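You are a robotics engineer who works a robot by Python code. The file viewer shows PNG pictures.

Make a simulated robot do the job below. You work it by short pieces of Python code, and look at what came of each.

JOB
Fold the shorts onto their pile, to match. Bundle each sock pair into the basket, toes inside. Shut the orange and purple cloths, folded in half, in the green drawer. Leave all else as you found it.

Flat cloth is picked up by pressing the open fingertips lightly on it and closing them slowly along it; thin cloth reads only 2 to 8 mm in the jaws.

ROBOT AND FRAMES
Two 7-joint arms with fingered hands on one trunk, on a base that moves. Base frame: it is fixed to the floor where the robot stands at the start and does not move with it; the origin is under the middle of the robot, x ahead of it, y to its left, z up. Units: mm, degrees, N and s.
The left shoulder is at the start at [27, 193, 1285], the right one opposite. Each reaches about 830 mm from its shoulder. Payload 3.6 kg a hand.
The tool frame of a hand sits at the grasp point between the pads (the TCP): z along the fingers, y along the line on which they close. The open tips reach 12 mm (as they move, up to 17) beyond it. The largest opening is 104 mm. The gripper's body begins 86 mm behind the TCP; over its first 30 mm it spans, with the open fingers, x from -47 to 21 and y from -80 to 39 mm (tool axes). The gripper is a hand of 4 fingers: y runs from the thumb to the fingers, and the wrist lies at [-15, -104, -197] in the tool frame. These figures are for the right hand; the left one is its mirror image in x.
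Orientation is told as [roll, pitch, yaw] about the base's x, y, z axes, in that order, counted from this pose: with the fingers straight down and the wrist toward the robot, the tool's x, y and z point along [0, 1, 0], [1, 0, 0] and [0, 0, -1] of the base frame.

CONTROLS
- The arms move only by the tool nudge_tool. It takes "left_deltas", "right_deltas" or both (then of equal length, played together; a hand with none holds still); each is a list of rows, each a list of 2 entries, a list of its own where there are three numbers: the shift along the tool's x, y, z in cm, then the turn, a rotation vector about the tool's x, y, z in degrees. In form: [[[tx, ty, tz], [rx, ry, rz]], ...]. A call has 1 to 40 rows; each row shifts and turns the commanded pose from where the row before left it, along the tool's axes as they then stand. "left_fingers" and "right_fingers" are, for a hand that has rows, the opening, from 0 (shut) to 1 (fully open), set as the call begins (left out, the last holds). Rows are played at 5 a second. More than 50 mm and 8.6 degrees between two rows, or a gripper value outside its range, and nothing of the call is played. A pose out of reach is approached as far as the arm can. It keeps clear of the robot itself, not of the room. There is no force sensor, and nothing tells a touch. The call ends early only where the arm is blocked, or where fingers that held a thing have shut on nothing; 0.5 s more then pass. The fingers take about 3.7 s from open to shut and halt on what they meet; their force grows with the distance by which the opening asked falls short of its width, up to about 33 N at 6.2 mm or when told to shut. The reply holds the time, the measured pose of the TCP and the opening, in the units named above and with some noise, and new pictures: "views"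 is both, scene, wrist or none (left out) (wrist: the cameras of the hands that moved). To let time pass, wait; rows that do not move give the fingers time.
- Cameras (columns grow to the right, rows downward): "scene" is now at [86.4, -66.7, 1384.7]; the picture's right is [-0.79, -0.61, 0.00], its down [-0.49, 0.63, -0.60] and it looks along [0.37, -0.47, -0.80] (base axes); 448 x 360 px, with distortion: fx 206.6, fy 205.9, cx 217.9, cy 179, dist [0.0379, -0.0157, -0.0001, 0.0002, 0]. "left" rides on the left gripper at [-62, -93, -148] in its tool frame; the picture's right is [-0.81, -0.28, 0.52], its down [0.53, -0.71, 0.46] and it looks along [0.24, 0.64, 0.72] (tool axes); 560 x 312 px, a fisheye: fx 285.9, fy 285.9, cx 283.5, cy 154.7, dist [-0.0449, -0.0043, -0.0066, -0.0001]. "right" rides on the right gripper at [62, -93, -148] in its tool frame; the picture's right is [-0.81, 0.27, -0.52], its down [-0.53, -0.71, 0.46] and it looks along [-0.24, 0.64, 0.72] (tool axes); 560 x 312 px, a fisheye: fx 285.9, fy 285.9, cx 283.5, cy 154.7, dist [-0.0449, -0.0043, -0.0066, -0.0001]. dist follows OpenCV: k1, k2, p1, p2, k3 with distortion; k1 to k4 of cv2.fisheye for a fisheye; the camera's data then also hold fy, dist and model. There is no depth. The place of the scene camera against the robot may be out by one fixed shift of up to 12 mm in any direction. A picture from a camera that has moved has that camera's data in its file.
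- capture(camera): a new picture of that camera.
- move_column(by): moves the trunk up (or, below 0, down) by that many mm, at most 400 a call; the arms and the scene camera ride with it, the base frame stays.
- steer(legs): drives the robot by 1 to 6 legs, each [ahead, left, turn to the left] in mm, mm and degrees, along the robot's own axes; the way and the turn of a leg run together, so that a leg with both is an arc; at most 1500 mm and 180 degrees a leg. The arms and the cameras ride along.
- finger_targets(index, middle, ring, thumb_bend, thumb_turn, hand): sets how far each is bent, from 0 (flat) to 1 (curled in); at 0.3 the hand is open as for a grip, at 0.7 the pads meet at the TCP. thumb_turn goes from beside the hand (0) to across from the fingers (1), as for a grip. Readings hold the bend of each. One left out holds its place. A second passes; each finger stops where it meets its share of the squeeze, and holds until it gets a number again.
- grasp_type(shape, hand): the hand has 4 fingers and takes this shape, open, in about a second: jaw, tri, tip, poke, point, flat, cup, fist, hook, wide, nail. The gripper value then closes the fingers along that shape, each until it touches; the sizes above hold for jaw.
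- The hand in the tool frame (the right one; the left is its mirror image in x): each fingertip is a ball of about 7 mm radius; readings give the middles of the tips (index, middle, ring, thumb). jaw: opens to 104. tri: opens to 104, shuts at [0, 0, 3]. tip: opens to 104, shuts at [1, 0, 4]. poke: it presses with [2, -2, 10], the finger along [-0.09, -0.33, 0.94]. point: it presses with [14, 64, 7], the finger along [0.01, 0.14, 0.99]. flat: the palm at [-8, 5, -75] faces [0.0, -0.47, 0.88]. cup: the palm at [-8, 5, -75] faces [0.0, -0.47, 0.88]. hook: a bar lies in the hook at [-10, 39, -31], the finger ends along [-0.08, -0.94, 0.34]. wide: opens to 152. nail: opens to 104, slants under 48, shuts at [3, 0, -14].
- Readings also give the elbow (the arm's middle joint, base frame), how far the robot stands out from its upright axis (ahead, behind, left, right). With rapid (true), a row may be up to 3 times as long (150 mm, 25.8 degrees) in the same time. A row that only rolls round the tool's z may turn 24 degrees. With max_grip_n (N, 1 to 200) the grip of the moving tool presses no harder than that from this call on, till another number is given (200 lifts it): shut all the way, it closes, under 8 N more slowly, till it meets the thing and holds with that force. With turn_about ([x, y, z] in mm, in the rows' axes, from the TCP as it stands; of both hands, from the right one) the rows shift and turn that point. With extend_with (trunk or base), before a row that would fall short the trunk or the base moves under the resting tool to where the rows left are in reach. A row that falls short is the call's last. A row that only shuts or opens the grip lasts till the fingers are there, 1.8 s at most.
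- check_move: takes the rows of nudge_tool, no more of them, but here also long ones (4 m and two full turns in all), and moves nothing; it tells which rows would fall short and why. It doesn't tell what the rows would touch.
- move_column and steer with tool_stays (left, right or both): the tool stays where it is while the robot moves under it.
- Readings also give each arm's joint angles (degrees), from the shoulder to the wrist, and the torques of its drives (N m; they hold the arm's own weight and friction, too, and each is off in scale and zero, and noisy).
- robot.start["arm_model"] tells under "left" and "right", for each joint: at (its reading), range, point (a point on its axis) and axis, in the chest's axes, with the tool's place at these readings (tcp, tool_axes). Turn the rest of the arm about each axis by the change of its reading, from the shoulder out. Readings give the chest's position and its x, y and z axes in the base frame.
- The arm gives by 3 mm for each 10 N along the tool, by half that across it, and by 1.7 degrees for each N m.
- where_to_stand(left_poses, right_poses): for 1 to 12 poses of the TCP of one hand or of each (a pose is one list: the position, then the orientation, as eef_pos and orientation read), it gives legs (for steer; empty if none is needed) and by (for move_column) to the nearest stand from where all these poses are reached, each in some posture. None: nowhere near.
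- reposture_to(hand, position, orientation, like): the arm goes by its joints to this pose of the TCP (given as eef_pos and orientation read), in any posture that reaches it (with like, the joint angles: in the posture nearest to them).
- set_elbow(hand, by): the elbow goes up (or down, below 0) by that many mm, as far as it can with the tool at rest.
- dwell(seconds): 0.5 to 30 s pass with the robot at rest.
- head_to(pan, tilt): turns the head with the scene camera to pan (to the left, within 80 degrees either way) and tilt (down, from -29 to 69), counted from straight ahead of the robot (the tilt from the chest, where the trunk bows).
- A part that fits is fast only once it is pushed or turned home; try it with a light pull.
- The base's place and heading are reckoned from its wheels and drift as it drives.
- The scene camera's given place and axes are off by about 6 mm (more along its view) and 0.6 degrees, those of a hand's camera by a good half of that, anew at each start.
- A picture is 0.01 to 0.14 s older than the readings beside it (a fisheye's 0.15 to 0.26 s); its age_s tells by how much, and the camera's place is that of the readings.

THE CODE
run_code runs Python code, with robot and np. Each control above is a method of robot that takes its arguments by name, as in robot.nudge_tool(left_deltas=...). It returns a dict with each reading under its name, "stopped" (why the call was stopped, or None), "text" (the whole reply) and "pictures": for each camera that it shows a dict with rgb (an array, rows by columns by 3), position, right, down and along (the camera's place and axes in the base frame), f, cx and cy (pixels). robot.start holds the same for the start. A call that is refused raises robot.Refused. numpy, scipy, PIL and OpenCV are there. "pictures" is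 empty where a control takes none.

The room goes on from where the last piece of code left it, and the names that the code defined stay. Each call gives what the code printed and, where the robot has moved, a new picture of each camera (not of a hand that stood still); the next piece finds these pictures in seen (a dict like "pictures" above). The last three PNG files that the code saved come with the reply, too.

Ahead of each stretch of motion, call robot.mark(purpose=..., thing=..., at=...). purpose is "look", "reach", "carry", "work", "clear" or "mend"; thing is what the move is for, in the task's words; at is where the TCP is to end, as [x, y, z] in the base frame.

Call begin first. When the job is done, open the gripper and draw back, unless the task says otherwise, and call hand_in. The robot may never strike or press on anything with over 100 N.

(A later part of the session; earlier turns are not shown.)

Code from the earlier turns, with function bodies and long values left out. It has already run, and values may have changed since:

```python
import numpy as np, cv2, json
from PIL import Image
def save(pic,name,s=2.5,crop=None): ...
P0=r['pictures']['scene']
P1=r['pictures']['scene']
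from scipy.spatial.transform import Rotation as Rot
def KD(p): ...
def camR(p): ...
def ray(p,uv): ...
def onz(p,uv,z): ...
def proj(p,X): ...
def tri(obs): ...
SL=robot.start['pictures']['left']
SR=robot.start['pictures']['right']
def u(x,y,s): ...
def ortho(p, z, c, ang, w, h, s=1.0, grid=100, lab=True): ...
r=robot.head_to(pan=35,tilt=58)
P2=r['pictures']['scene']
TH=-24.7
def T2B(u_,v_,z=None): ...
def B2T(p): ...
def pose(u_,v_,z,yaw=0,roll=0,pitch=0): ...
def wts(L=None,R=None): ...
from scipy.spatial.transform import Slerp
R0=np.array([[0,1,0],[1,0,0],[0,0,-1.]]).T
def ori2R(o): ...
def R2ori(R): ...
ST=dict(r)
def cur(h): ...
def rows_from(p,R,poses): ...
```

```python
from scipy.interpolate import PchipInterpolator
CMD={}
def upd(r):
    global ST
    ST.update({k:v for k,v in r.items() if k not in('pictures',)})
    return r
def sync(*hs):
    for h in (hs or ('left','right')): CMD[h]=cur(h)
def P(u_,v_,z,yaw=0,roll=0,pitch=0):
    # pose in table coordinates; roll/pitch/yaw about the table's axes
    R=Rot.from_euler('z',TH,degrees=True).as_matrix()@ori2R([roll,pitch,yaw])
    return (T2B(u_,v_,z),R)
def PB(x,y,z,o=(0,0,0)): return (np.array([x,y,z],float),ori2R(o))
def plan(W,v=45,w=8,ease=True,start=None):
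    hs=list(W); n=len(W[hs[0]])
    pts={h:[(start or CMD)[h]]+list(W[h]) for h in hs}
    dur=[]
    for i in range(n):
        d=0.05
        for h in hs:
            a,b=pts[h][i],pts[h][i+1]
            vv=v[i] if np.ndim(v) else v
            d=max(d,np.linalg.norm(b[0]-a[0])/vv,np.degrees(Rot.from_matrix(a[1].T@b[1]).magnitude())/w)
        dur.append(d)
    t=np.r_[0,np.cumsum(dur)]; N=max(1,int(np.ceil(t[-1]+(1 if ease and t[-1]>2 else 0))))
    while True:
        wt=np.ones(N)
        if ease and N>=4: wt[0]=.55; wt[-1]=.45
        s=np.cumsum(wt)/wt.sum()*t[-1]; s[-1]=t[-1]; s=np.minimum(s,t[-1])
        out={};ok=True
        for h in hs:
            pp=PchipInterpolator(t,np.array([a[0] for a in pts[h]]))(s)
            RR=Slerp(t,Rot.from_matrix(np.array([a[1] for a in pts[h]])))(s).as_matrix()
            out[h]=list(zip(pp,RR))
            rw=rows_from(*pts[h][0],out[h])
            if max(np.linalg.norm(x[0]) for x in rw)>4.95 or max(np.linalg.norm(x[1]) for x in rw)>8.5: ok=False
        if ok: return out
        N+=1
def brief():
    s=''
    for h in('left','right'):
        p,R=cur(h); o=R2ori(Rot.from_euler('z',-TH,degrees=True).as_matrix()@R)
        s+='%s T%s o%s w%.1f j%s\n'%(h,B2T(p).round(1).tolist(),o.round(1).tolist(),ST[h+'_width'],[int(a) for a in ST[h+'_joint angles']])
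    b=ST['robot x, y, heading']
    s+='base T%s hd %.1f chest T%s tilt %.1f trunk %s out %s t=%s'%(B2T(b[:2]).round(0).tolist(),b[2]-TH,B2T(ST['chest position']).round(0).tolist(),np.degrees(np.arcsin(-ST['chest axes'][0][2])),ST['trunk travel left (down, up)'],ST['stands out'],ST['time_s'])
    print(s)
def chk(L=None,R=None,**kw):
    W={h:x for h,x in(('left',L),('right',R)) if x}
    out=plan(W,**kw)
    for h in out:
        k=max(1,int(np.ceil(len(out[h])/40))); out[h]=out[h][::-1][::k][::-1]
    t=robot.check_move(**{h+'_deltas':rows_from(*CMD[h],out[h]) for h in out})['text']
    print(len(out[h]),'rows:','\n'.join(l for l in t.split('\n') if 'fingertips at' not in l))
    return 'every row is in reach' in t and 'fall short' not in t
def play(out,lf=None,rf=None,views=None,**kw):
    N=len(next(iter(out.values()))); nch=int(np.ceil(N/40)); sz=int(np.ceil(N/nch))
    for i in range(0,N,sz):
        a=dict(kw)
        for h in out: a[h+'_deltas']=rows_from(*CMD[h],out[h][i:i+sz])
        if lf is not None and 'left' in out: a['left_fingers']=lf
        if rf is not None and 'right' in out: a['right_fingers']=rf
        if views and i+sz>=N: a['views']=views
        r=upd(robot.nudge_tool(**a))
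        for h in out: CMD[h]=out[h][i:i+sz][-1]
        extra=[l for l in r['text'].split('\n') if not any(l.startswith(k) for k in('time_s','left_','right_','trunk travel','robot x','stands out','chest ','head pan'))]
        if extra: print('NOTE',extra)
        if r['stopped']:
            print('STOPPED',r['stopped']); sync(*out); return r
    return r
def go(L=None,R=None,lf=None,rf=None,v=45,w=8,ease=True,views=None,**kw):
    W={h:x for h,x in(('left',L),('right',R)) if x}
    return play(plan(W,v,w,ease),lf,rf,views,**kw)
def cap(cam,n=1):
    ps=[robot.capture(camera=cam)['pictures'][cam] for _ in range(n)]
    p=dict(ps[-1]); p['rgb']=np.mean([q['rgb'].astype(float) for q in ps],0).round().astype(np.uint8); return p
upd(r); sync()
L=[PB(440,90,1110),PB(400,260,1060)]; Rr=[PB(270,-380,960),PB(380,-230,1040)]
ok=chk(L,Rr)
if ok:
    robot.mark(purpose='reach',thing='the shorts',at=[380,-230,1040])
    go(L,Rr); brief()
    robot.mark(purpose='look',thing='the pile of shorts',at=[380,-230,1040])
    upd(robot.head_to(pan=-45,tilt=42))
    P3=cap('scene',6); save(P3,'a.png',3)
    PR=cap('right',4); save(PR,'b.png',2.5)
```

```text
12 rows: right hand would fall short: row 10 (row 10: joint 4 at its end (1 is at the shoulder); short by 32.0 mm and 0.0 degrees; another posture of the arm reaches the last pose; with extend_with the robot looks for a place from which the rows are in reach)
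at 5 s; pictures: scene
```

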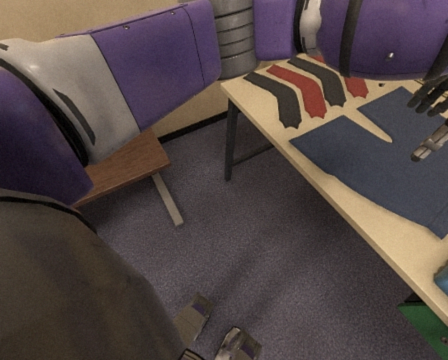

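```python
AM=robot.start['arm_model']
def fk(h,q):
    m=AM[h]; R=np.eye(3); t=np.zeros(3); pts=[];axs=[]
    for i in range(7):
        a=np.array(m['axis'][i]);a=a/np.linalg.norm(a);p=np.array(m['point'][i])
        pts.append(R@p+t);axs.append(R@a)
        Ri=Rot.from_rotvec(a*np.radians(q[i]-m['at'][i])).as_matrix()
        t=t+R@(p-Ri@p);R=R@Ri
    return R@np.array(m['tcp'])+t,R@np.array(m['tool_axes']).T,np.array(pts),np.array(axs)
def chest(): return np.array(ST['chest position'],float),np.array(ST['chest axes'],float).T
for h in('left','right'):
    p,R,_,_=fk(h,ST[h+'_joint angles']);c,C=chest();print(c+C@p,ST[h+'_eef_pos'])
L=[PB(460,90,1110),PB(450,270,1050)]; Rr=[PB(290,-400,940),PB(420,-330,1030)]
ok=chk(L,Rr)
if ok:
    robot.mark(purpose='reach',thing='the shorts',at=[420,-330,1030])
    go(L,Rr); brief()
    robot.mark(purpose='look',thing='the pile of shorts',at=[420,-330,1030])
    upd(robot.head_to(pan=-45,tilt=42))
    P3=cap('scene',6); save(P3,'a.png',3)
    PR=cap('right',4); save(PR,'b.png',2.5)
```

```text
[ 477.25199918  -85.56581703 1131.02596711] [477.1, -85.5, 1130.8]
[ 268.9483324  -393.28695346  807.23582189] [269.1, -393.3, 807.3]
10 rows: every row is in reach
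NOTE ["left joints allow a turn about the tool's z of: [30.0, -320.0]", "right joints allow a turn about the tool's z of: [140.0, -360.0]"]
left T[295.4, 433.2, 1049.7] o[0.0, 0.1, 24.7] w103.7 j[78, 73, -69, 124, -127, 67, -125]
right T[519.4, -124.1, 1030.6] o[0.0, 0.1, 24.7] w103.7 j[-17, 141, -11, 124, 9, -17, 131]
base T[-1.0, -1.0] hd 24.7 chest T[7.0, 3.0, 1290.0] tilt 13.8 trunk [-507.0, 29.0] out [530.0, 260.0, 550.0, 470.0] t=7.3
at 9 s; pictures: scene, right, left, a.png, b.png
```

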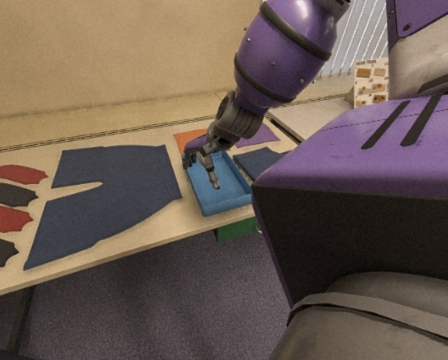

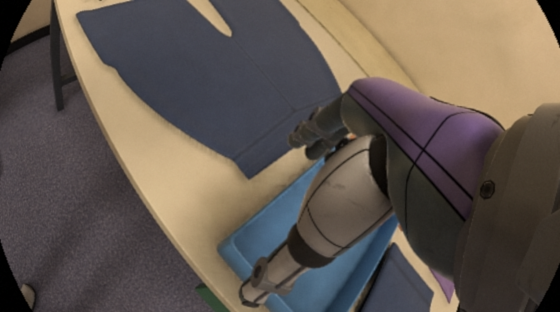

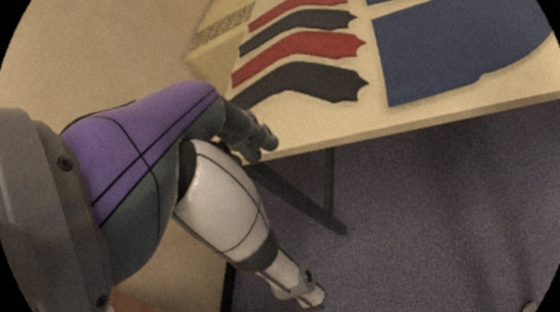

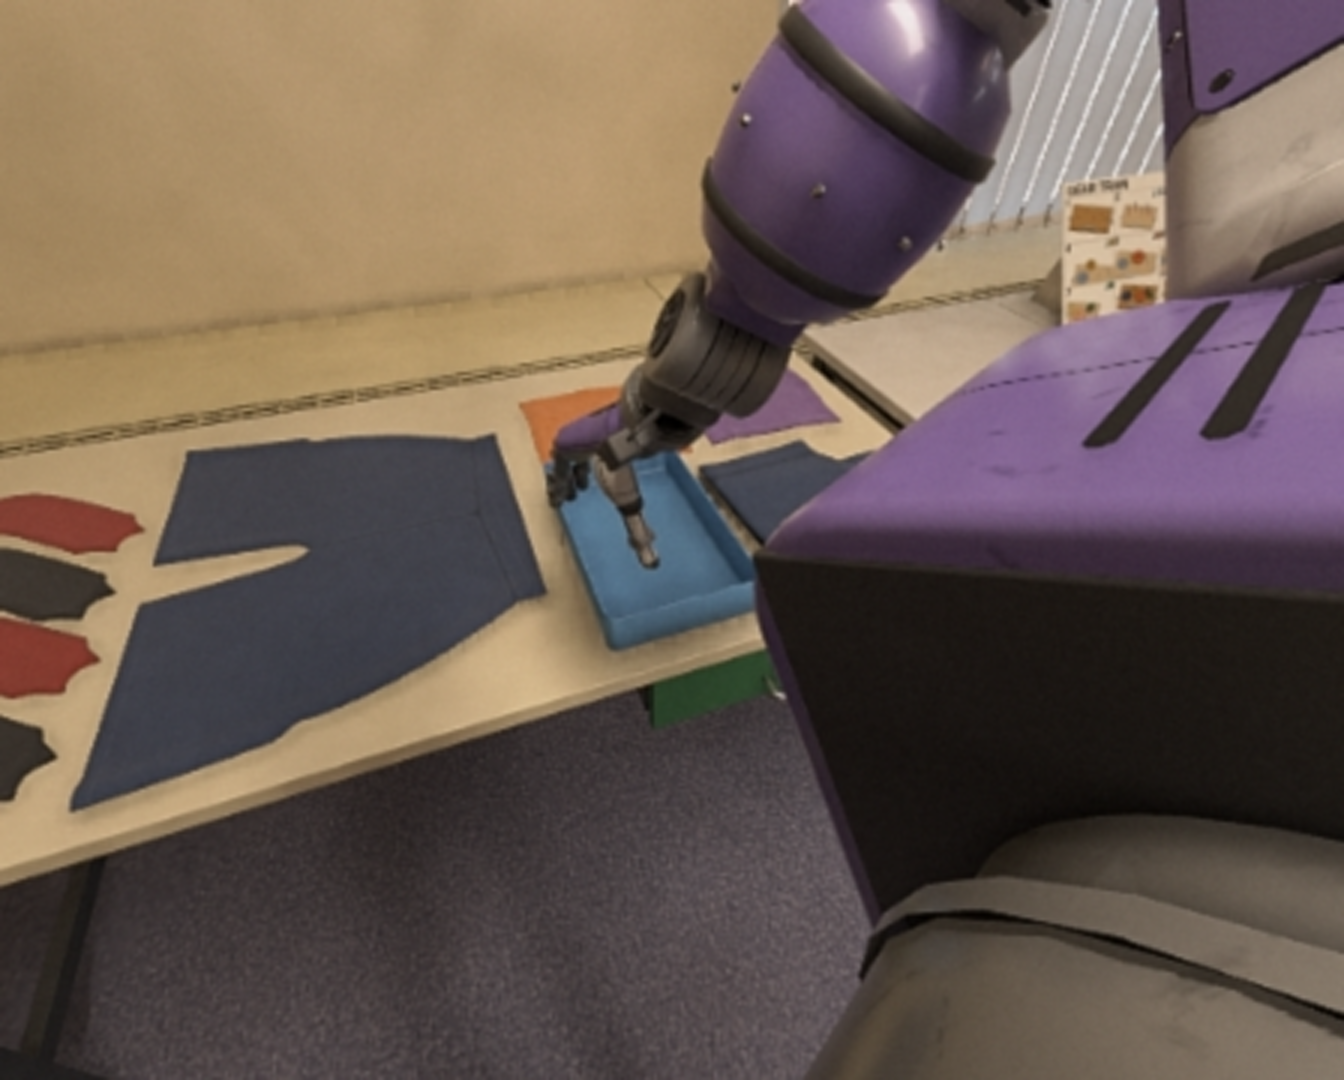

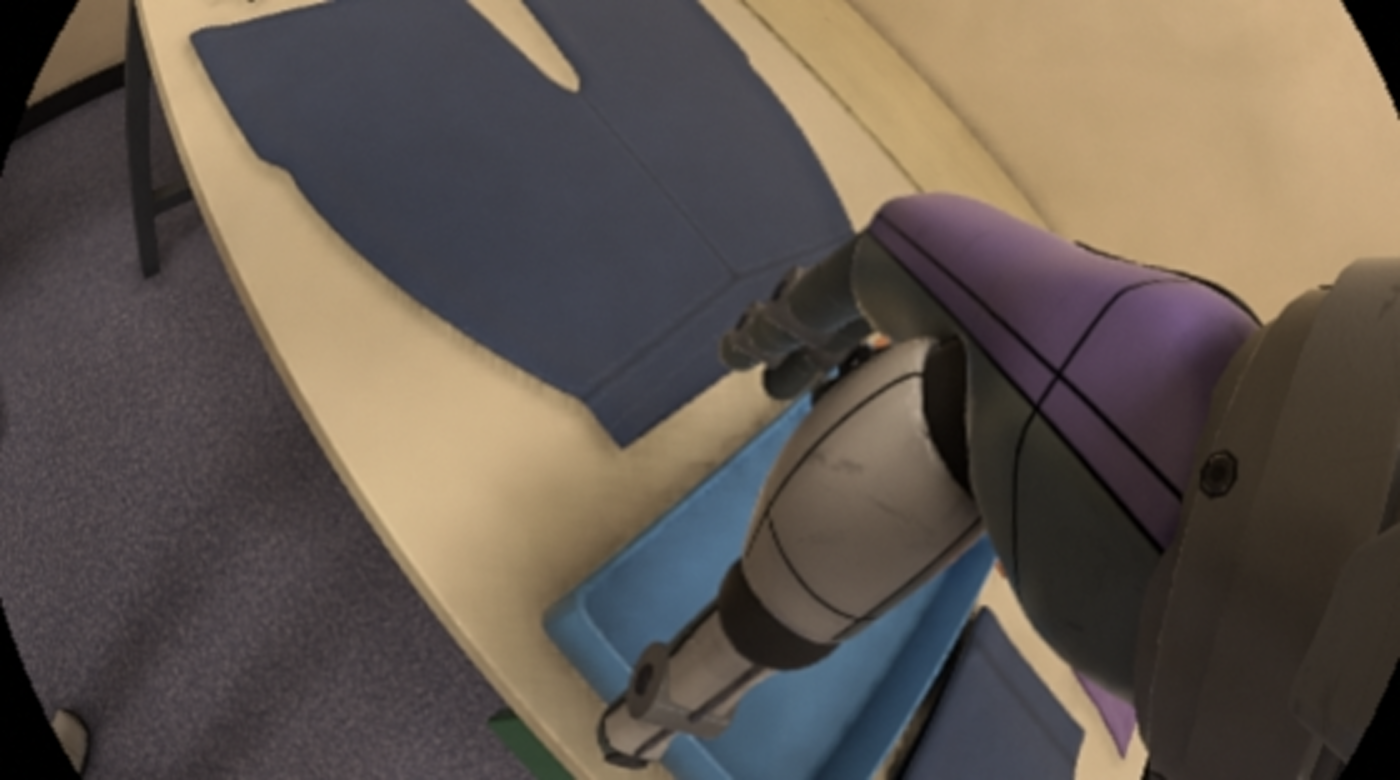

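```python
PL=cap('left',4); save(PL,'a.png',2.5)
def tT(obs):
    X,e=tri(obs); return B2T(X).round(1).tolist(),e
print('waist near',tT([(SL,u(1210,351,2.5)),(PR,u(623,448,2.5))]),tT([(P3,u(546,594,3)),(PR,u(623,448,2.5))]))
print('crotch',tT([(SL,u(851,236,2.5)),(PR,u(578,91,2.5))]),tT([(P3,u(308,550,3)),(PR,u(578,91,2.5))]))
print('hem near',tT([(PL,(388.5,105.5)),(PR,u(191,36,2.5))]),tT([(P3,u(70,808,3)),(PR,u(191,36,2.5))]))
print('pile waist outer',tT([(P1,u(911,548,3)),(PR,u(1085,735,2.5))]),tT([(P3,u(803,441,3)),(PR,u(1085,735,2.5))]))
print('pile waist centre',tT([(P1,u(801,563,3)),(PR,u(985,606,2.5))]),tT([(P3,u(699,467,3)),(PR,u(985,606,2.5))]))
print('purple near right',tT([(P1,u(953,530,3)),(PR,u(1124,757,2.5))]))
save(P1,'b.png',10,crop=(255,165,375,245))
```

```text
waist near ([656.6, -81.2, 821.9], [1.0, 1.0]) ([645.8, -78.5, 845.7], [6.0, 6.0])
crotch ([850.9, 199.9, 814.6], [1.2, 1.2]) ([866.1, 206.7, 812.9], [7.2, 7.2])
hem near ([548.0, 393.0, 810.7], [0.8, 0.8]) ([551.4, 387.8, 823.5], [8.6, 8.6])
pile waist outer ([814.5, -522.7, 855.7], [5.7, 5.7]) ([821.8, -530.8, 850.4], [6.2, 6.2])
pile waist centre ([795.0, -338.3, 865.3], [6.5, 6.5]) ([777.2, -329.0, 879.6], [6.4, 6.4])
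purple near right ([876.7, -637.0, 832.7], [6.3, 6.3])
at 9 s; pictures: a.png, b.png
```

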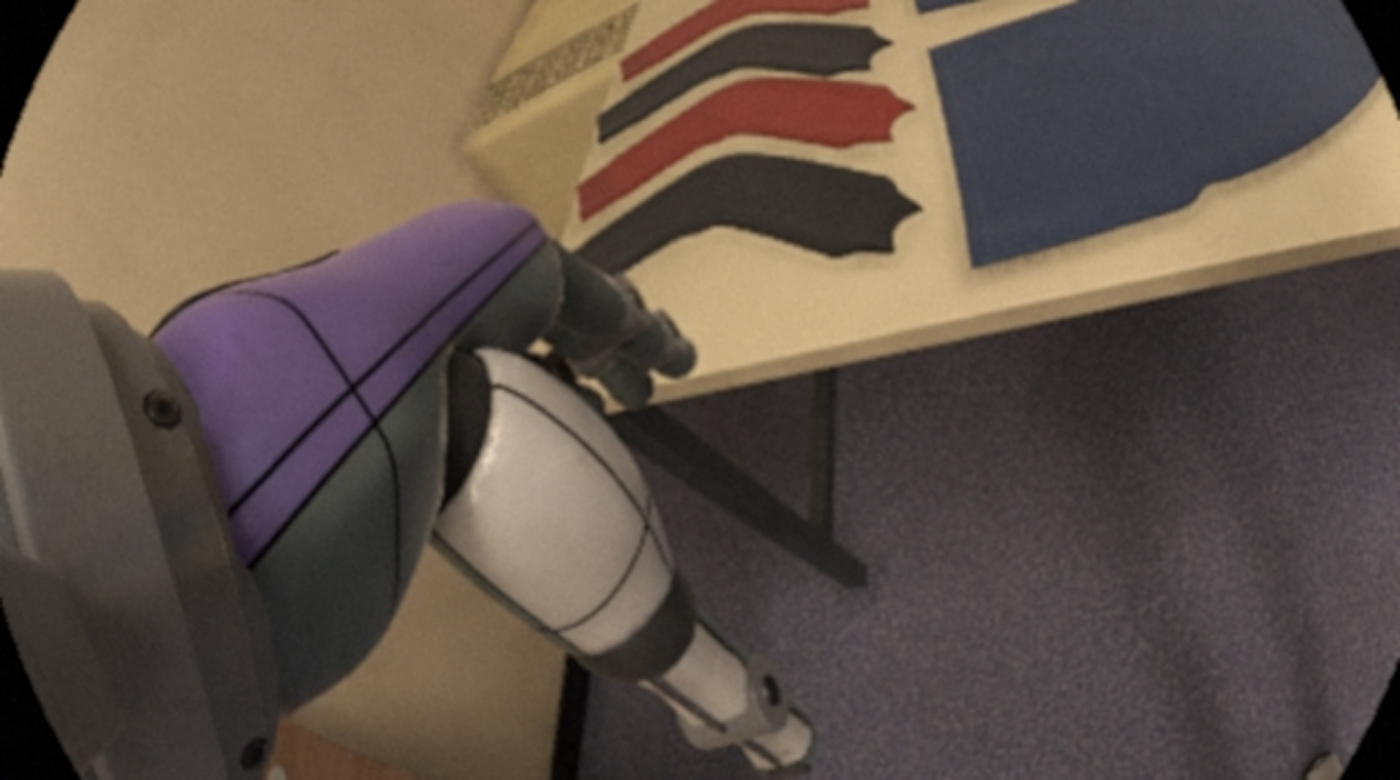

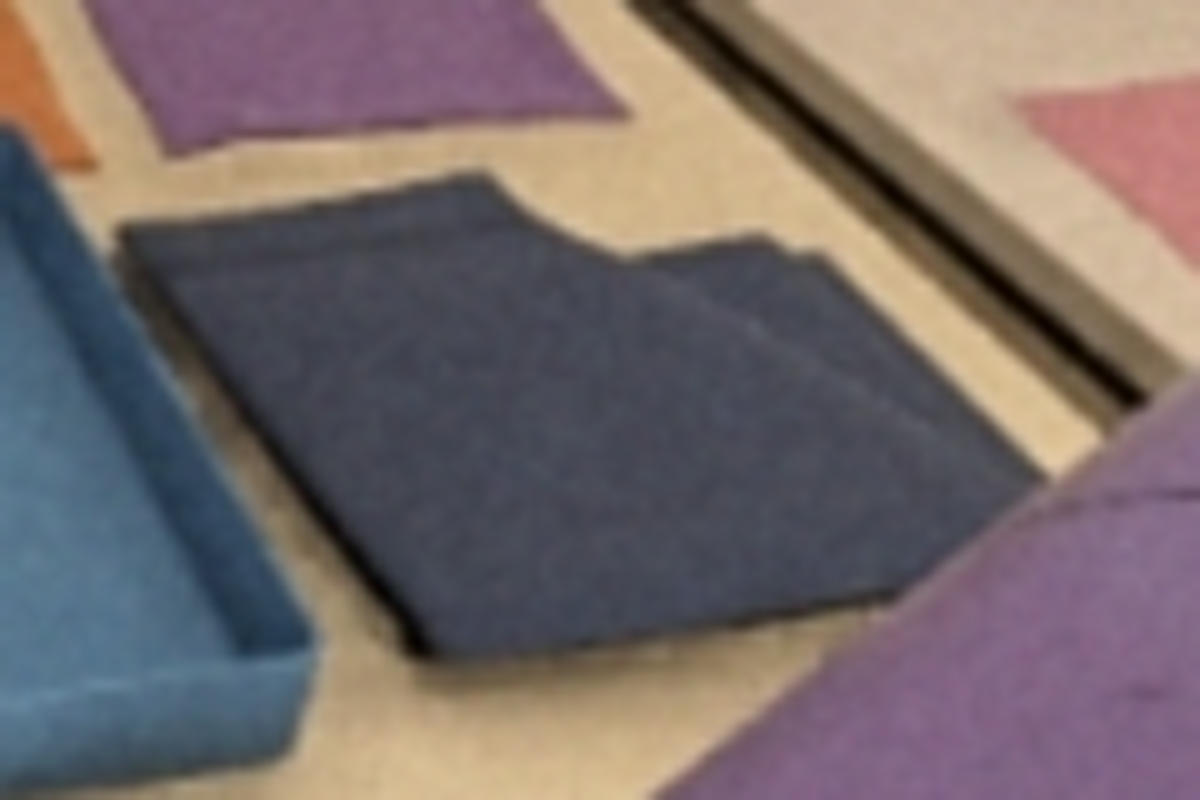

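```python
def tips(h,S=None):
    S=S or ST
    p=np.array(S[h+'_eef_pos']);R=ori2R(S[h+'_orientation']); return p+np.array(S[h+'_fingertips'])@R.T
def overlay(p,X,s=3,crop=None,rad=7,col=(0,255,0)):
    im=cv2.resize(p['rgb'],None,fx=s,fy=s,interpolation=cv2.INTER_CUBIC)
    X=np.array(X,float).reshape(-1,3)
    for x,uv in zip(X,proj(p,X)):
        rr=p['f']*rad/np.linalg.norm(x-p['position'])*s
        cv2.circle(im,(int((uv[0]+.5)*s),int((uv[1]+.5)*s)),max(2,int(rr)),col,1)
    if crop: im=im[crop[1]*s:crop[3]*s,crop[0]*s:crop[2]*s]
    return im
a=overlay(PR,tips('right'),4,(200,100,360,312)); b=overlay(PL,tips('left'),4,(200,100,360,312))
Image.fromarray(np.hstack([a,b])).save('a.png')
a=overlay(P3,tips('right'),8,(170,130,250,200)); b=overlay(P1,tips('left',robot.start),8,(85,160,165,230)); 
c=overlay(P1,tips('right',robot.start),8,(250,240,330,310)); d=overlay(P0,tips('left',robot.start),8,(220,130,300,200))
Image.fromarray(np.vstack([np.hstack([a,b]),np.hstack([c,d])])).save('b.png')
```

```text
at 9 s; pictures: a.png, b.png
```

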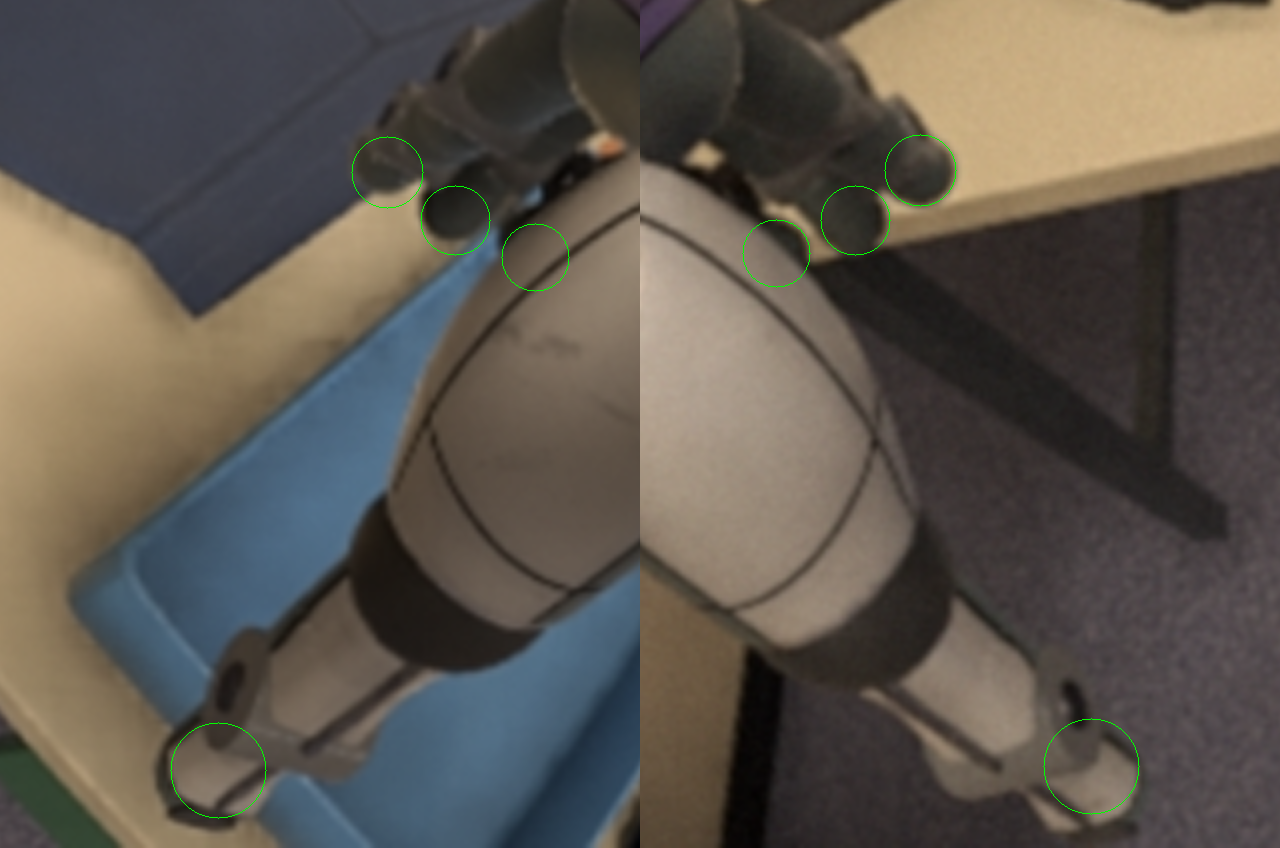

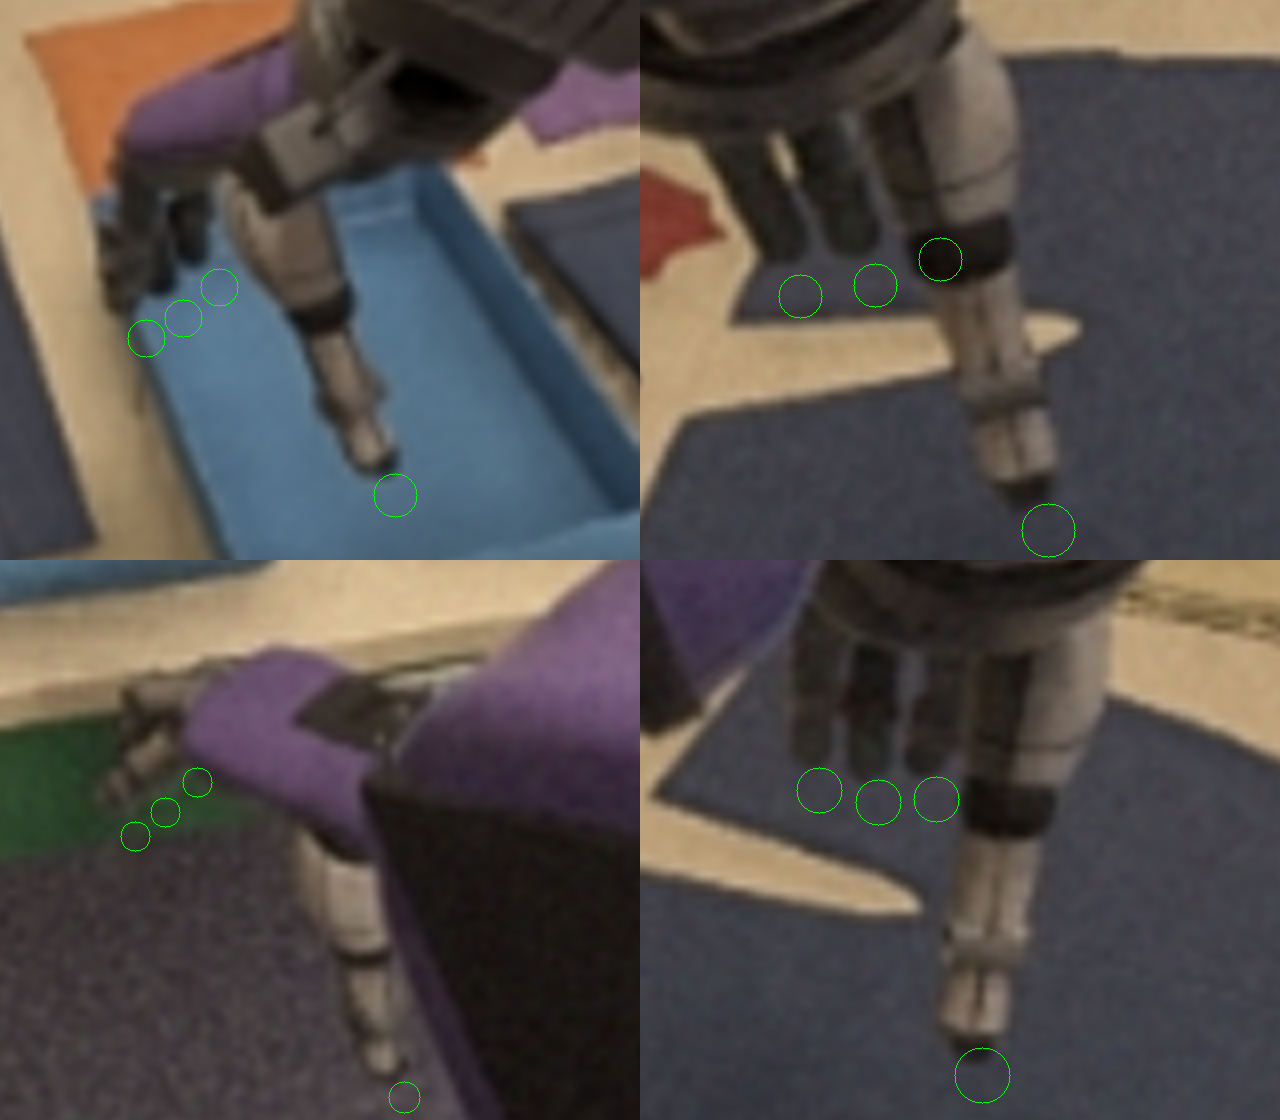

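```python
from scipy.optimize import least_squares
def cu(x,y,s,cx,cy): return ((x+.5)/s-.5+cx,(y+.5)/s-.5+cy)
def corr(p,cam,c,hd=0):
    q=dict(p); R=camR(p); k={'scene':0,'left':6,'right':12}[cam]
    R2=R@Rot.from_rotvec(c[k:k+3],degrees=True).as_matrix()
    pos=np.array(p['position'],float)+R@c[k+3:k+6]
    if cam=='scene': pos=pos+Rot.from_euler('z',hd,degrees=True).apply(c[18:21])
    q['position']=pos;q['right'],q['down'],q['along']=R2.T; return q
PICS={'SL':(SL,'left'),'SR':(SR,'right'),'PL':(PL,'left'),'PR':(PR,'right'),'P0':(P0,'scene'),'P1':(P1,'scene'),'P2':(P2,'scene'),'P3':(P3,'scene')}
tl0=tips('left',robot.start);tr0=tips('right',robot.start);tl1=tips('left');tr1=tips('right')
known=[('P3',tr1[0],cu(122,296,8,170,130),1),('P3',tr1[1],cu(154,278,8,170,130),1),('P3',tr1[3],cu(372,457,8,170,130),1),
('P1',tl0[2],cu(140,241,8,85,160),1),('P1',tl0[1],cu(213,233,8,85,160),1),('P1',tl0[3],cu(388,482,8,85,160),1),
('P1',tr0[0],cu(113,233,8,250,240),1),('P1',tr0[3],cu(385,502,8,250,240),1),
('P0',tl0[2],cu(172,185,8,220,130),1),('P0',tl0[1],cu(232,197,8,220,130),1),('P0',tl0[0],cu(290,195,8,220,130),1),('P0',tl0[3],cu(334,475,8,220,130),1),
('PR',tr1[0],cu(385,158,4,200,100),1),('PR',tr1[1],cu(452,207,4,200,100),1),('PR',tr1[3],cu(205,770,4,200,100),4),
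('PL',tl1[0],cu(281,171,4,200,100),1),('PL',tl1[1],cu(217,222,4,200,100),1),('PL',tl1[3],cu(455,785,4,200,100),4)]
feats={'wn':[('SL',u(1210,351,2.5)),('PR',u(623,448,2.5)),('P3',u(546,594,3)),('P1',u(634,673,3)),('P0',u(799,565,2.5))],
'wf':[('SL',u(1084,38,2.5)),('P1',u(602,510,3)),('P0',u(815,411,2.5)),('P3',u(495,435,3))],
'cr':[('SL',u(851,236,2.5)),('PR',u(578,91,2.5)),('P3',u(308,550,3)),('P1',u(420,604,3)),('P0',u(638,434,2.5)),('P2',u(980,355,2.5))],
'hno':[('PL',u(972,267,2.5)),('PR',u(191,36,2.5)),('P3',u(70,808,3)),('P1',u(180,826,3)),('P0',u(460,515,2.5)),('P2',u(722,353,2.5))],
'hni':[('PL',u(929,50,2.5)),('SL',u(680,313,2.5)),('P3',u(141,605,3)),('P1',u(272,637,3)),('P0',u(538,420,2.5)),('P2',u(859,288,2.5))],
'hfi':[('PL',u(918,14,2.5)),('SL',u(689,255,2.5)),('P3',u(153,564,3)),('P1',u(290,601,3)),('P0',u(555,398,2.5)),('P2',u(892,272,2.5))],
'hfo':[('SL',u(710,100,2.5)),('P3',u(187,451,3)),('P2',u(1004,215,2.5))],
's1':[('PL',u(922,209,2.5)),('P3',u(56,757,3)),('P1',u(178,770,3)),('P2',u(744,321,2.5))],
's2':[('PL',u(915,106,2.5)),('P3',u(100,659,3)),('P1',u(231,683,3)),('P2',u(808,296,2.5))],
's4':[('SL',u(678,206,2.5)),('P3',u(145,529,3)),('P1',u(288,568,3))],
'pnr':[('P1',u(953,530,3)),('PR',u(1124,757,2.5)),('P3',u(840,421,3))]}
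names=list(feats)
def res(x):
    c=x[:21];z=x[21];Q={k:corr(p,cam,c) for k,(p,cam) in PICS.items()};o=[]
    for k,X,uv,s in known: o+=list((proj(Q[k],X)[0]-uv)/s)
    for i,n in enumerate(names):
        for k,uv in feats[n]: o+=list((proj(Q[k],[*x[22+2*i:24+2*i],z])[0]-uv)/.7)
    sg=np.r_[[.5]*3,[4,4,7],[.3]*3,[2,2,3],[.3]*3,[2,2,3],[6]*3]
    return np.r_[o,c/sg]
x0=np.r_[np.zeros(21),813,np.concatenate([onz(PICS[feats[n][0][0]][0],[feats[n][0][1]],813)[0,:2] for n in names])]
so=least_squares(res,x0,loss='soft_l1'); CAL=so.x[:21]; print(CAL.round(2),so.x[21],np.sqrt(np.mean(so.fun**2)),np.abs(so.fun).max())
print('sd z',np.sqrt(np.linalg.inv(so.jac.T@so.jac)[21,21]))
FT={n:B2T(so.x[22+2*i:24+2*i]).round(0) for i,n in enumerate(names)};print(FT)
Q={k:corr(p,cam,CAL) for k,(p,cam) in PICS.items()}
ZT=so.x[21]
print('pile waist outer',tT([(Q['P1'],u(911,548,3)),(Q['PR'],u(1085,735,2.5))]),'centre',tT([(Q['P1'],u(801,563,3)),(Q['PR'],u(985,606,2.5))]))
print('basket rim', tT([(Q['P1'],u(695,712,3)),(Q['P0'],u(851,628,2.5)),(Q['SR'],u(820,22,2.5))]))
print('drawer corner', tT([(Q['P1'],u(729,836,3)),(Q['P0'],u(832,745,2.5)),(Q['SR'],u(605,385,2.5))]))
Image.fromarray(ortho(Q['P1'],ZT,T2B(850,-100),TH,1400,900,1)).save('a.png')
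Image.fromarray(ortho(Q['P3'],ZT,T2B(850,100),TH,1400,900,1)).save('b.png')
Image.fromarray(ortho(Q['PL'],ZT,T2B(850,500),TH,900,900,1)).save('c.png')
```

```text
[-0.13  0.16 -0.1   4.48  3.93  0.13  0.24  0.   -0.21 -0.48  0.3   2.61
 -0.07  0.01  0.03  0.65  2.12  2.9  -6.25  3.72 -4.76] 803.640105377201 0.479333408980481 1.5151438203711791
sd z 2.252955964927351
{'wn': array([670., -83.]), 'wf': array([1070.,  -86.]), 'cr': array([864., 205.]), 'hno': array([553., 396.]), 'hni': array([827., 393.]), 'hfi': array([903., 393.]), 'hfo': array([1186.,  396.]), 's1': array([622., 426.]), 's2': array([747., 418.]), 's4': array([989., 418.]), 'pnr': array([ 901., -671.])}
pile waist outer ([836.6, -551.5, 827.3], [0.7, 0.7]) centre ([864.0, -383.7, 797.9], [0.2, 0.2])
basket rim ([553.0, -132.3, 859.5], [0.8, 1.7, 1.3])
drawer corner ([519.1, -176.3, 659.3], [1.4, 1.1, 0.7])
at 9 s; pictures: a.png, b.png, c.png
```

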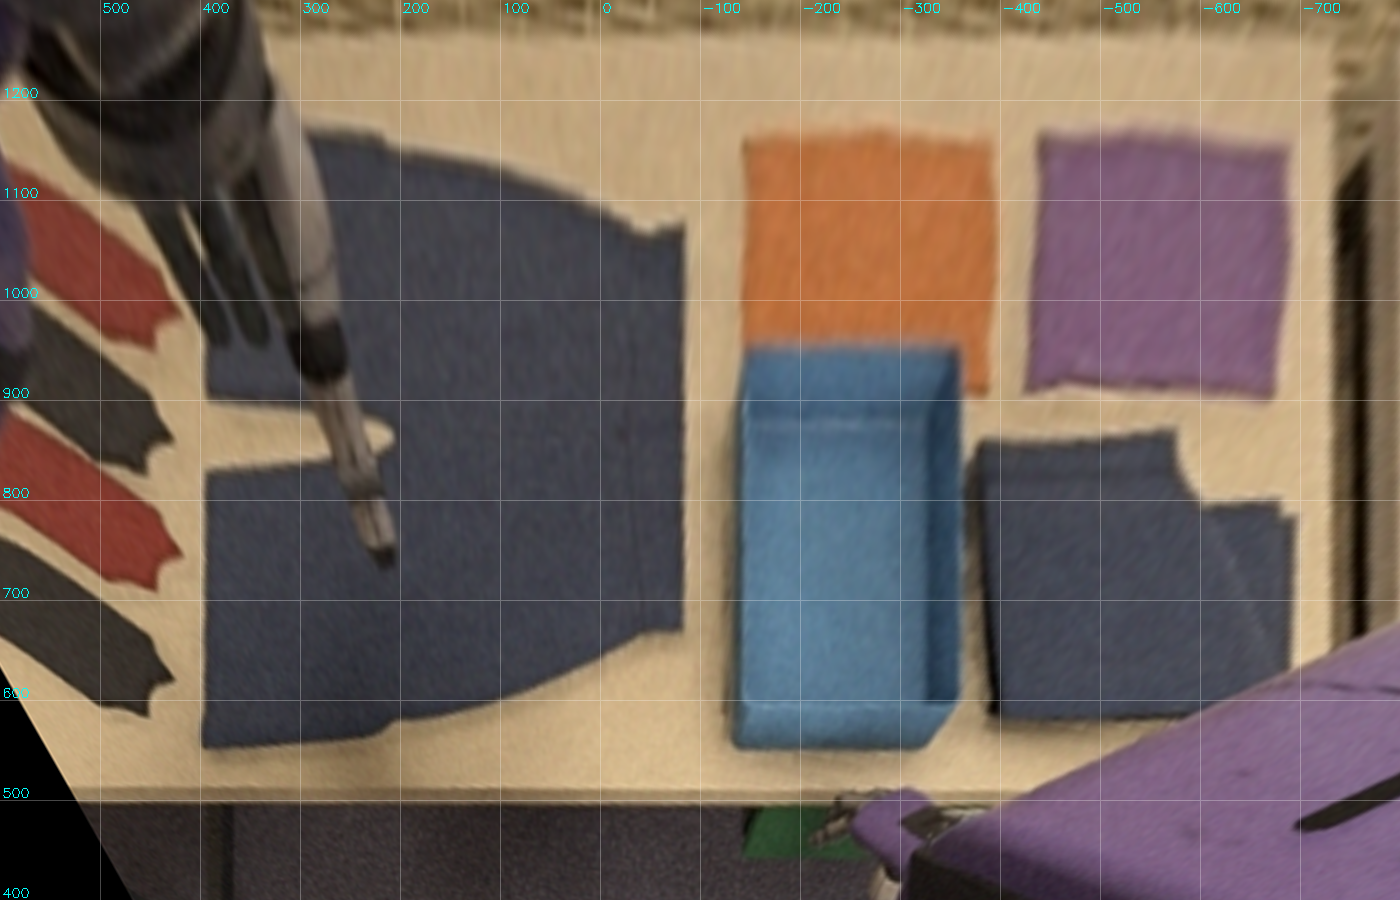

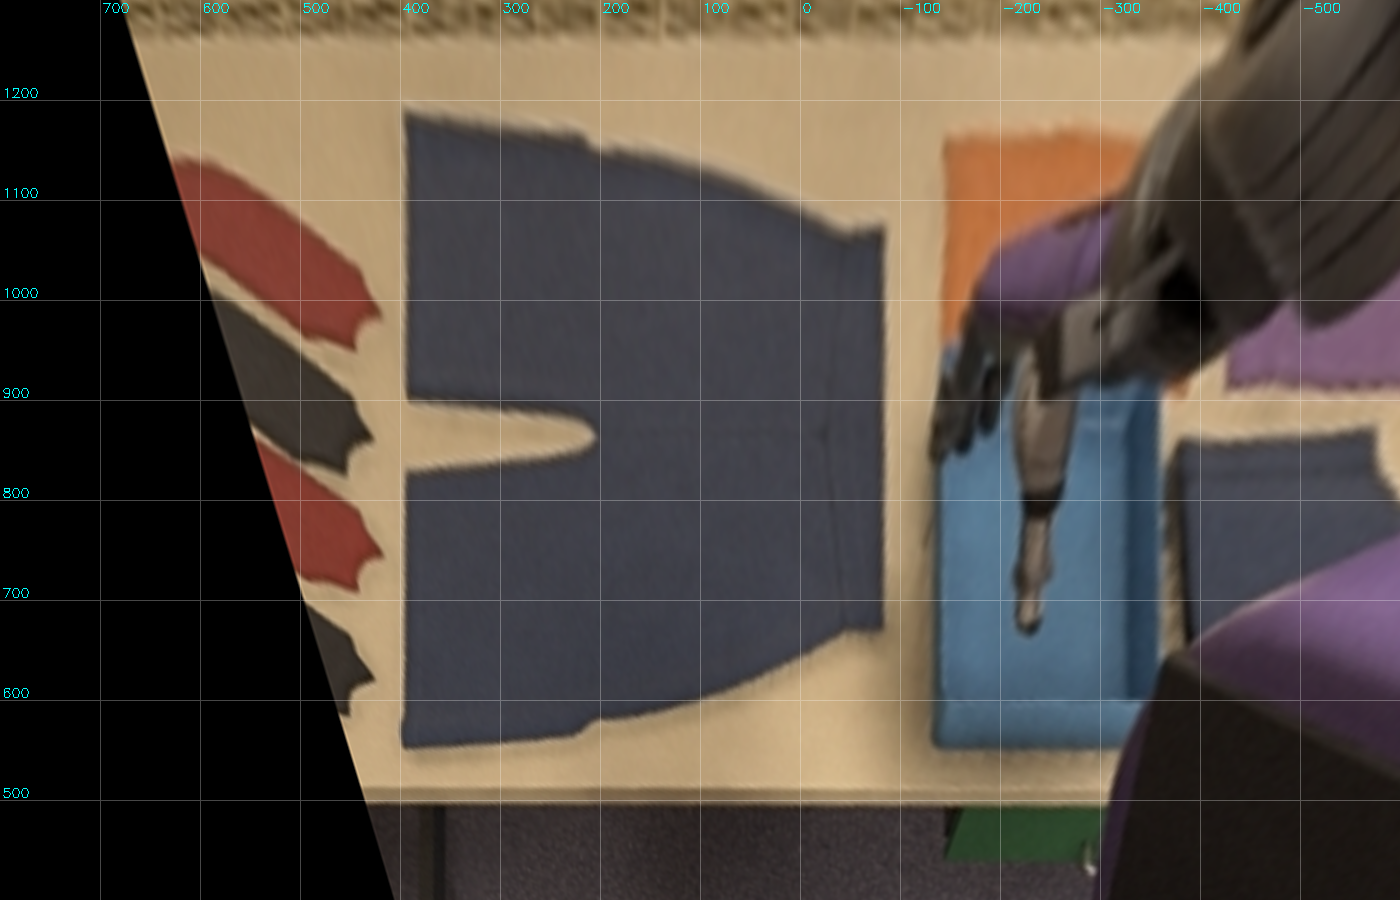

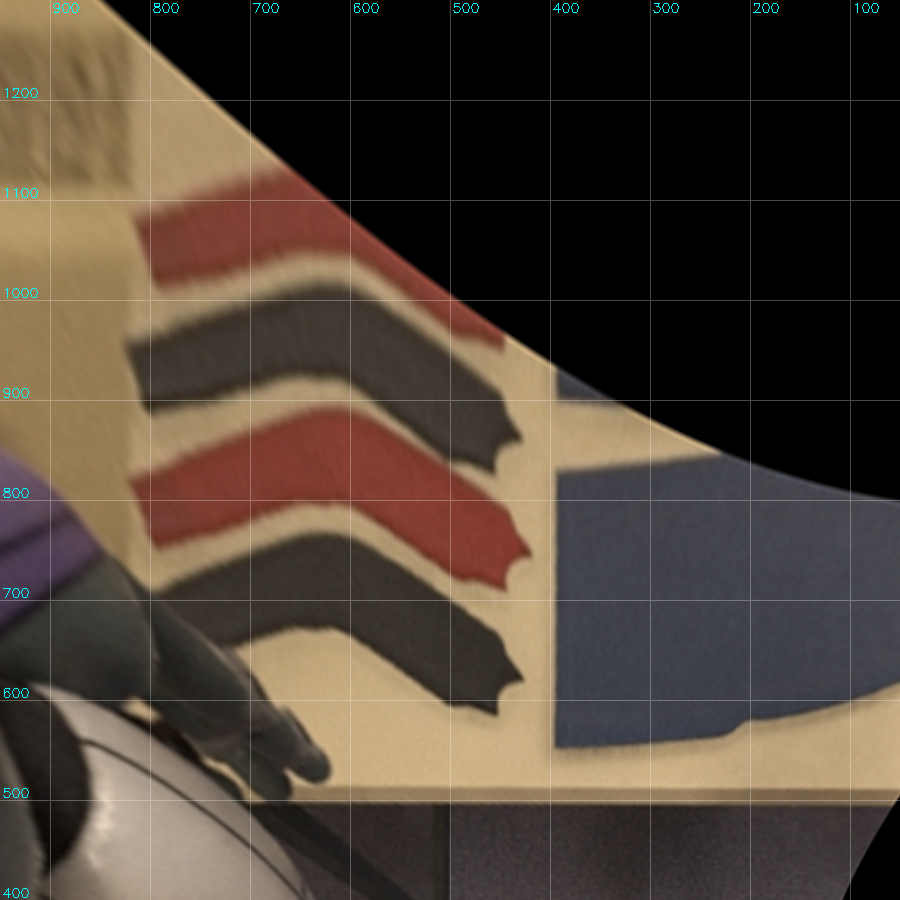

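```python
def C(p,cam='scene'): return corr(p,cam,CAL,ST['robot x, y, heading'][2])
def ik(h,p,R,q0,ch=None,it=60,wq=0.0):
    c,Cc=ch or chest(); pt=Cc.T@(p-c); Rt=Cc.T@R; q=np.array(q0,float); rg=np.array(AM[h]['range'])
    for _ in range(it):
        pp,RR,pts,ax=fk(h,q)
        e=np.r_[pt-pp,200*Rot.from_matrix(Rt@RR.T).as_rotvec()]
        if np.linalg.norm(e)<.5: break
        J=np.vstack([np.cross(ax,pp-pts).T,200*ax.T])
        dq=np.degrees(J.T@np.linalg.solve(J@J.T+100*np.eye(6),e)); m=np.abs(dq).max()
        q=np.clip(q+dq*min(1,20/m),rg[:,0]+3,rg[:,1]-3)
    return q,np.linalg.norm(e),c+Cc@pts[3]
def postures(h,p,R,ch=None,n=30,seed=0):
    rs=np.random.RandomState(seed);rg=np.array(AM[h]['range']);S=[]
    for _ in range(n):
        q,e,el=ik(h,p,R,rg[:,0]+(rg[:,1]-rg[:,0])*(.15+.7*rs.rand(7)),ch)
        if e<1: S.append((round(float(np.minimum(q-rg[:,0],rg[:,1]-q).min())),q.round().astype(int).tolist(),el.round().astype(int).tolist()))
    return sorted(S,reverse=True)
for h,y in(('left',200),('right',-200)):
    for x,z in((620,815),(400,815),(480,1050)):
        print(h,x,z)
        for s in postures(h,*PB(x,y,z),n=16)[:6]: print('   ',s)
print(ST['left_elbow'],ST['right_elbow'])
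```

```text
left 620 815
    (43, [55, 20, -41, 55, 25, -47, 24], [241, 283, 1074])
    (35, [83, 27, -109, 55, -129, 29, -119], [295, 311, 1173])
    (28, [48, 5, -5, 55, 6, -52, 1], [228, 217, 1045])
    (25, [48, 2, 2, 55, 2, -52, -3], [228, 203, 1044])
    (22, [49, -1, 8, 55, -1, -52, -7], [229, 190, 1045])
    (15, [59, 24, -54, 55, -149, 45, -148], [250, 299, 1091])
left 400 815
    (32, [23, 47, -44, 112, 9, -60, 56], [85, 407, 1064])
    (20, [6, -3, 7, 112, 3, -67, -8], [11, 177, 973])
    (19, [88, 50, -128, 112, 7, -53, 109], [232, 418, 1209])
    (10, [7, -13, 14, 112, 1, -67, -20], [21, 130, 978])
    (5, [9, -18, 19, 112, 0, -67, -26], [29, 105, 984])
    (3, [10, -20, 21, 112, -1, -67, -28], [33, 96, 987])
left 480 1050
    (24, [105, 60, -98, 120, -128, 67, -110], [208, 449, 1283])
    (24, [60, 51, -44, 120, -138, 87, -130], [196, 423, 1155])
    (21, [52, 44, -31, 120, 37, -94, 42], [193, 396, 1114])
    (21, [52, 43, -31, 120, 37, -94, 42], [193, 395, 1113])
    (15, [46, 34, -20, 120, 30, -100, 32], [192, 357, 1075])
    (6, [43, -14, 14, 120, -12, -109, -20], [202, 124, 1034])
right 620 815
    (43, [55, 20, -41, 55, 25, -47, 24], [241, -283, 1074])
    (35, [83, 27, -109, 55, -129, 29, -119], [295, -311, 1173])
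    (28, [48, 5, -5, 55, 6, -52, 1], [228, -217, 1045])
    (25, [48, 2, 2, 55, 2, -52, -3], [228, -203, 1044])
    (22, [49, -1, 8, 55, -1, -52, -7], [229, -190, 1045])
    (15, [59, 24, -54, 55, -149, 45, -148], [250, -299, 1091])
right 400 815
    (32, [23, 47, -44, 112, 9, -60, 56], [85, -407, 1064])
    (20, [6, -3, 7, 112, 3, -67, -8], [11, -177, 973])
    (19, [88, 50, -128, 112, 7, -53, 109], [232, -418, 1209])
    (10, [7, -13, 14, 112, 1, -67, -19], [21, -130, 978])
    (5, [9, -18, 19, 112, 0, -67, -26], [29, -105, 984])
    (3, [10, -20, 21, 112, -1, -67, -28], [33, -96, 987])
right 480 1050
    (24, [105, 60, -98, 120, -128, 67, -111], [208, -449, 1283])
    (24, [60, 51, -44, 120, -138, 87, -130], [196, -423, 1155])
    (21, [52, 43, -31, 120, 37, -94, 42], [193, -395, 1113])
    (21, [52, 43, -31, 120, 37, -94, 42], [193, -396, 1114])
    (15, [46, 34, -20, 120, 30, -100, 32], [192, -357, 1075])
    (6, [43, -14, 14, 120, -12, -109, -20], [202, -124, 1034])
[135.0, 484.0, 1246.0] [174.0, -394.0, 1476.0]
at 9 s; pictures: none, as the robot has not moved
```

```python
robot.mark(purpose='reach',thing='the shorts',at=[560,210,1030])
qL,e,el=ik('left',*PB(560,210,1030),[60,35,-45,95,35,-85,35]);print(qL.round(),e,el)
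r=upd(robot.reposture_to(hand='left',position=[560,210,1030],orientation=[0,0,0],like=[float(a) for a in qL]));print(r['stopped'])
robot.mark(purpose='reach',thing='the shorts',at=[560,-210,1030])
r=upd(robot.reposture_to(hand='right',position=[560,-210,1030],orientation=[0,0,0],like=[float(a) for a in qL]));print(r['stopped'])
brief()
robot.mark(purpose='reach',thing='the shorts',at=[560,-210,910])
r=upd(robot.move_column(by=-120));print(r['stopped']);brief()
upd(robot.head_to(pan=0,tilt=69)); P4=C(cap('scene',3)); save(P4,'a.png',2.5); sync(); print(ST['head pan, tilt'],P4['position'],P4['along'])
```

```text
[ 61.  40. -39.  99.  37. -83.  36.] 0.06534316989351537 [ 228.81602912  377.27188337 1131.29982011]
None
None
left T[421.1, 424.7, 1030.2] o[-0.2, -0.1, 24.7] w103.7 j[60, 39, -38, 99, 36, -82, 35]
right T[595.8, 43.0, 1029.7] o[-0.1, -0.1, 24.7] w103.7 j[60, 39, -38, 99, 36, -82, 35]
base T[-1.0, -1.0] hd 24.7 chest T[7.0, 3.0, 1291.0] tilt 13.6 trunk [-507.0, 29.0] out [640.0, 260.0, 450.0, 460.0] t=17.5
None
left T[420.9, 425.2, 910.9] o[0.0, -0.1, 24.7] w103.7 j[64, 34, -22, 111, 30, -94, 30]
right T[596.6, 43.1, 911.3] o[0.0, 0.1, 24.7] w103.7 j[65, 34, -22, 111, 30, -94, 30]
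base T[-1.0, -1.0] hd 24.7 chest T[50.0, 23.0, 1164.0] tilt 29.2 trunk [-387.0, 149.0] out [640.0, 260.0, 440.0, 430.0] t=19.6
[0.0, 68.7] [ 1.51335827e+02 -7.66783170e-01  1.22249211e+03] [ 0.36127629 -0.00267262 -0.93242173]
at 21 s; pictures: scene, right, left, a.png
```

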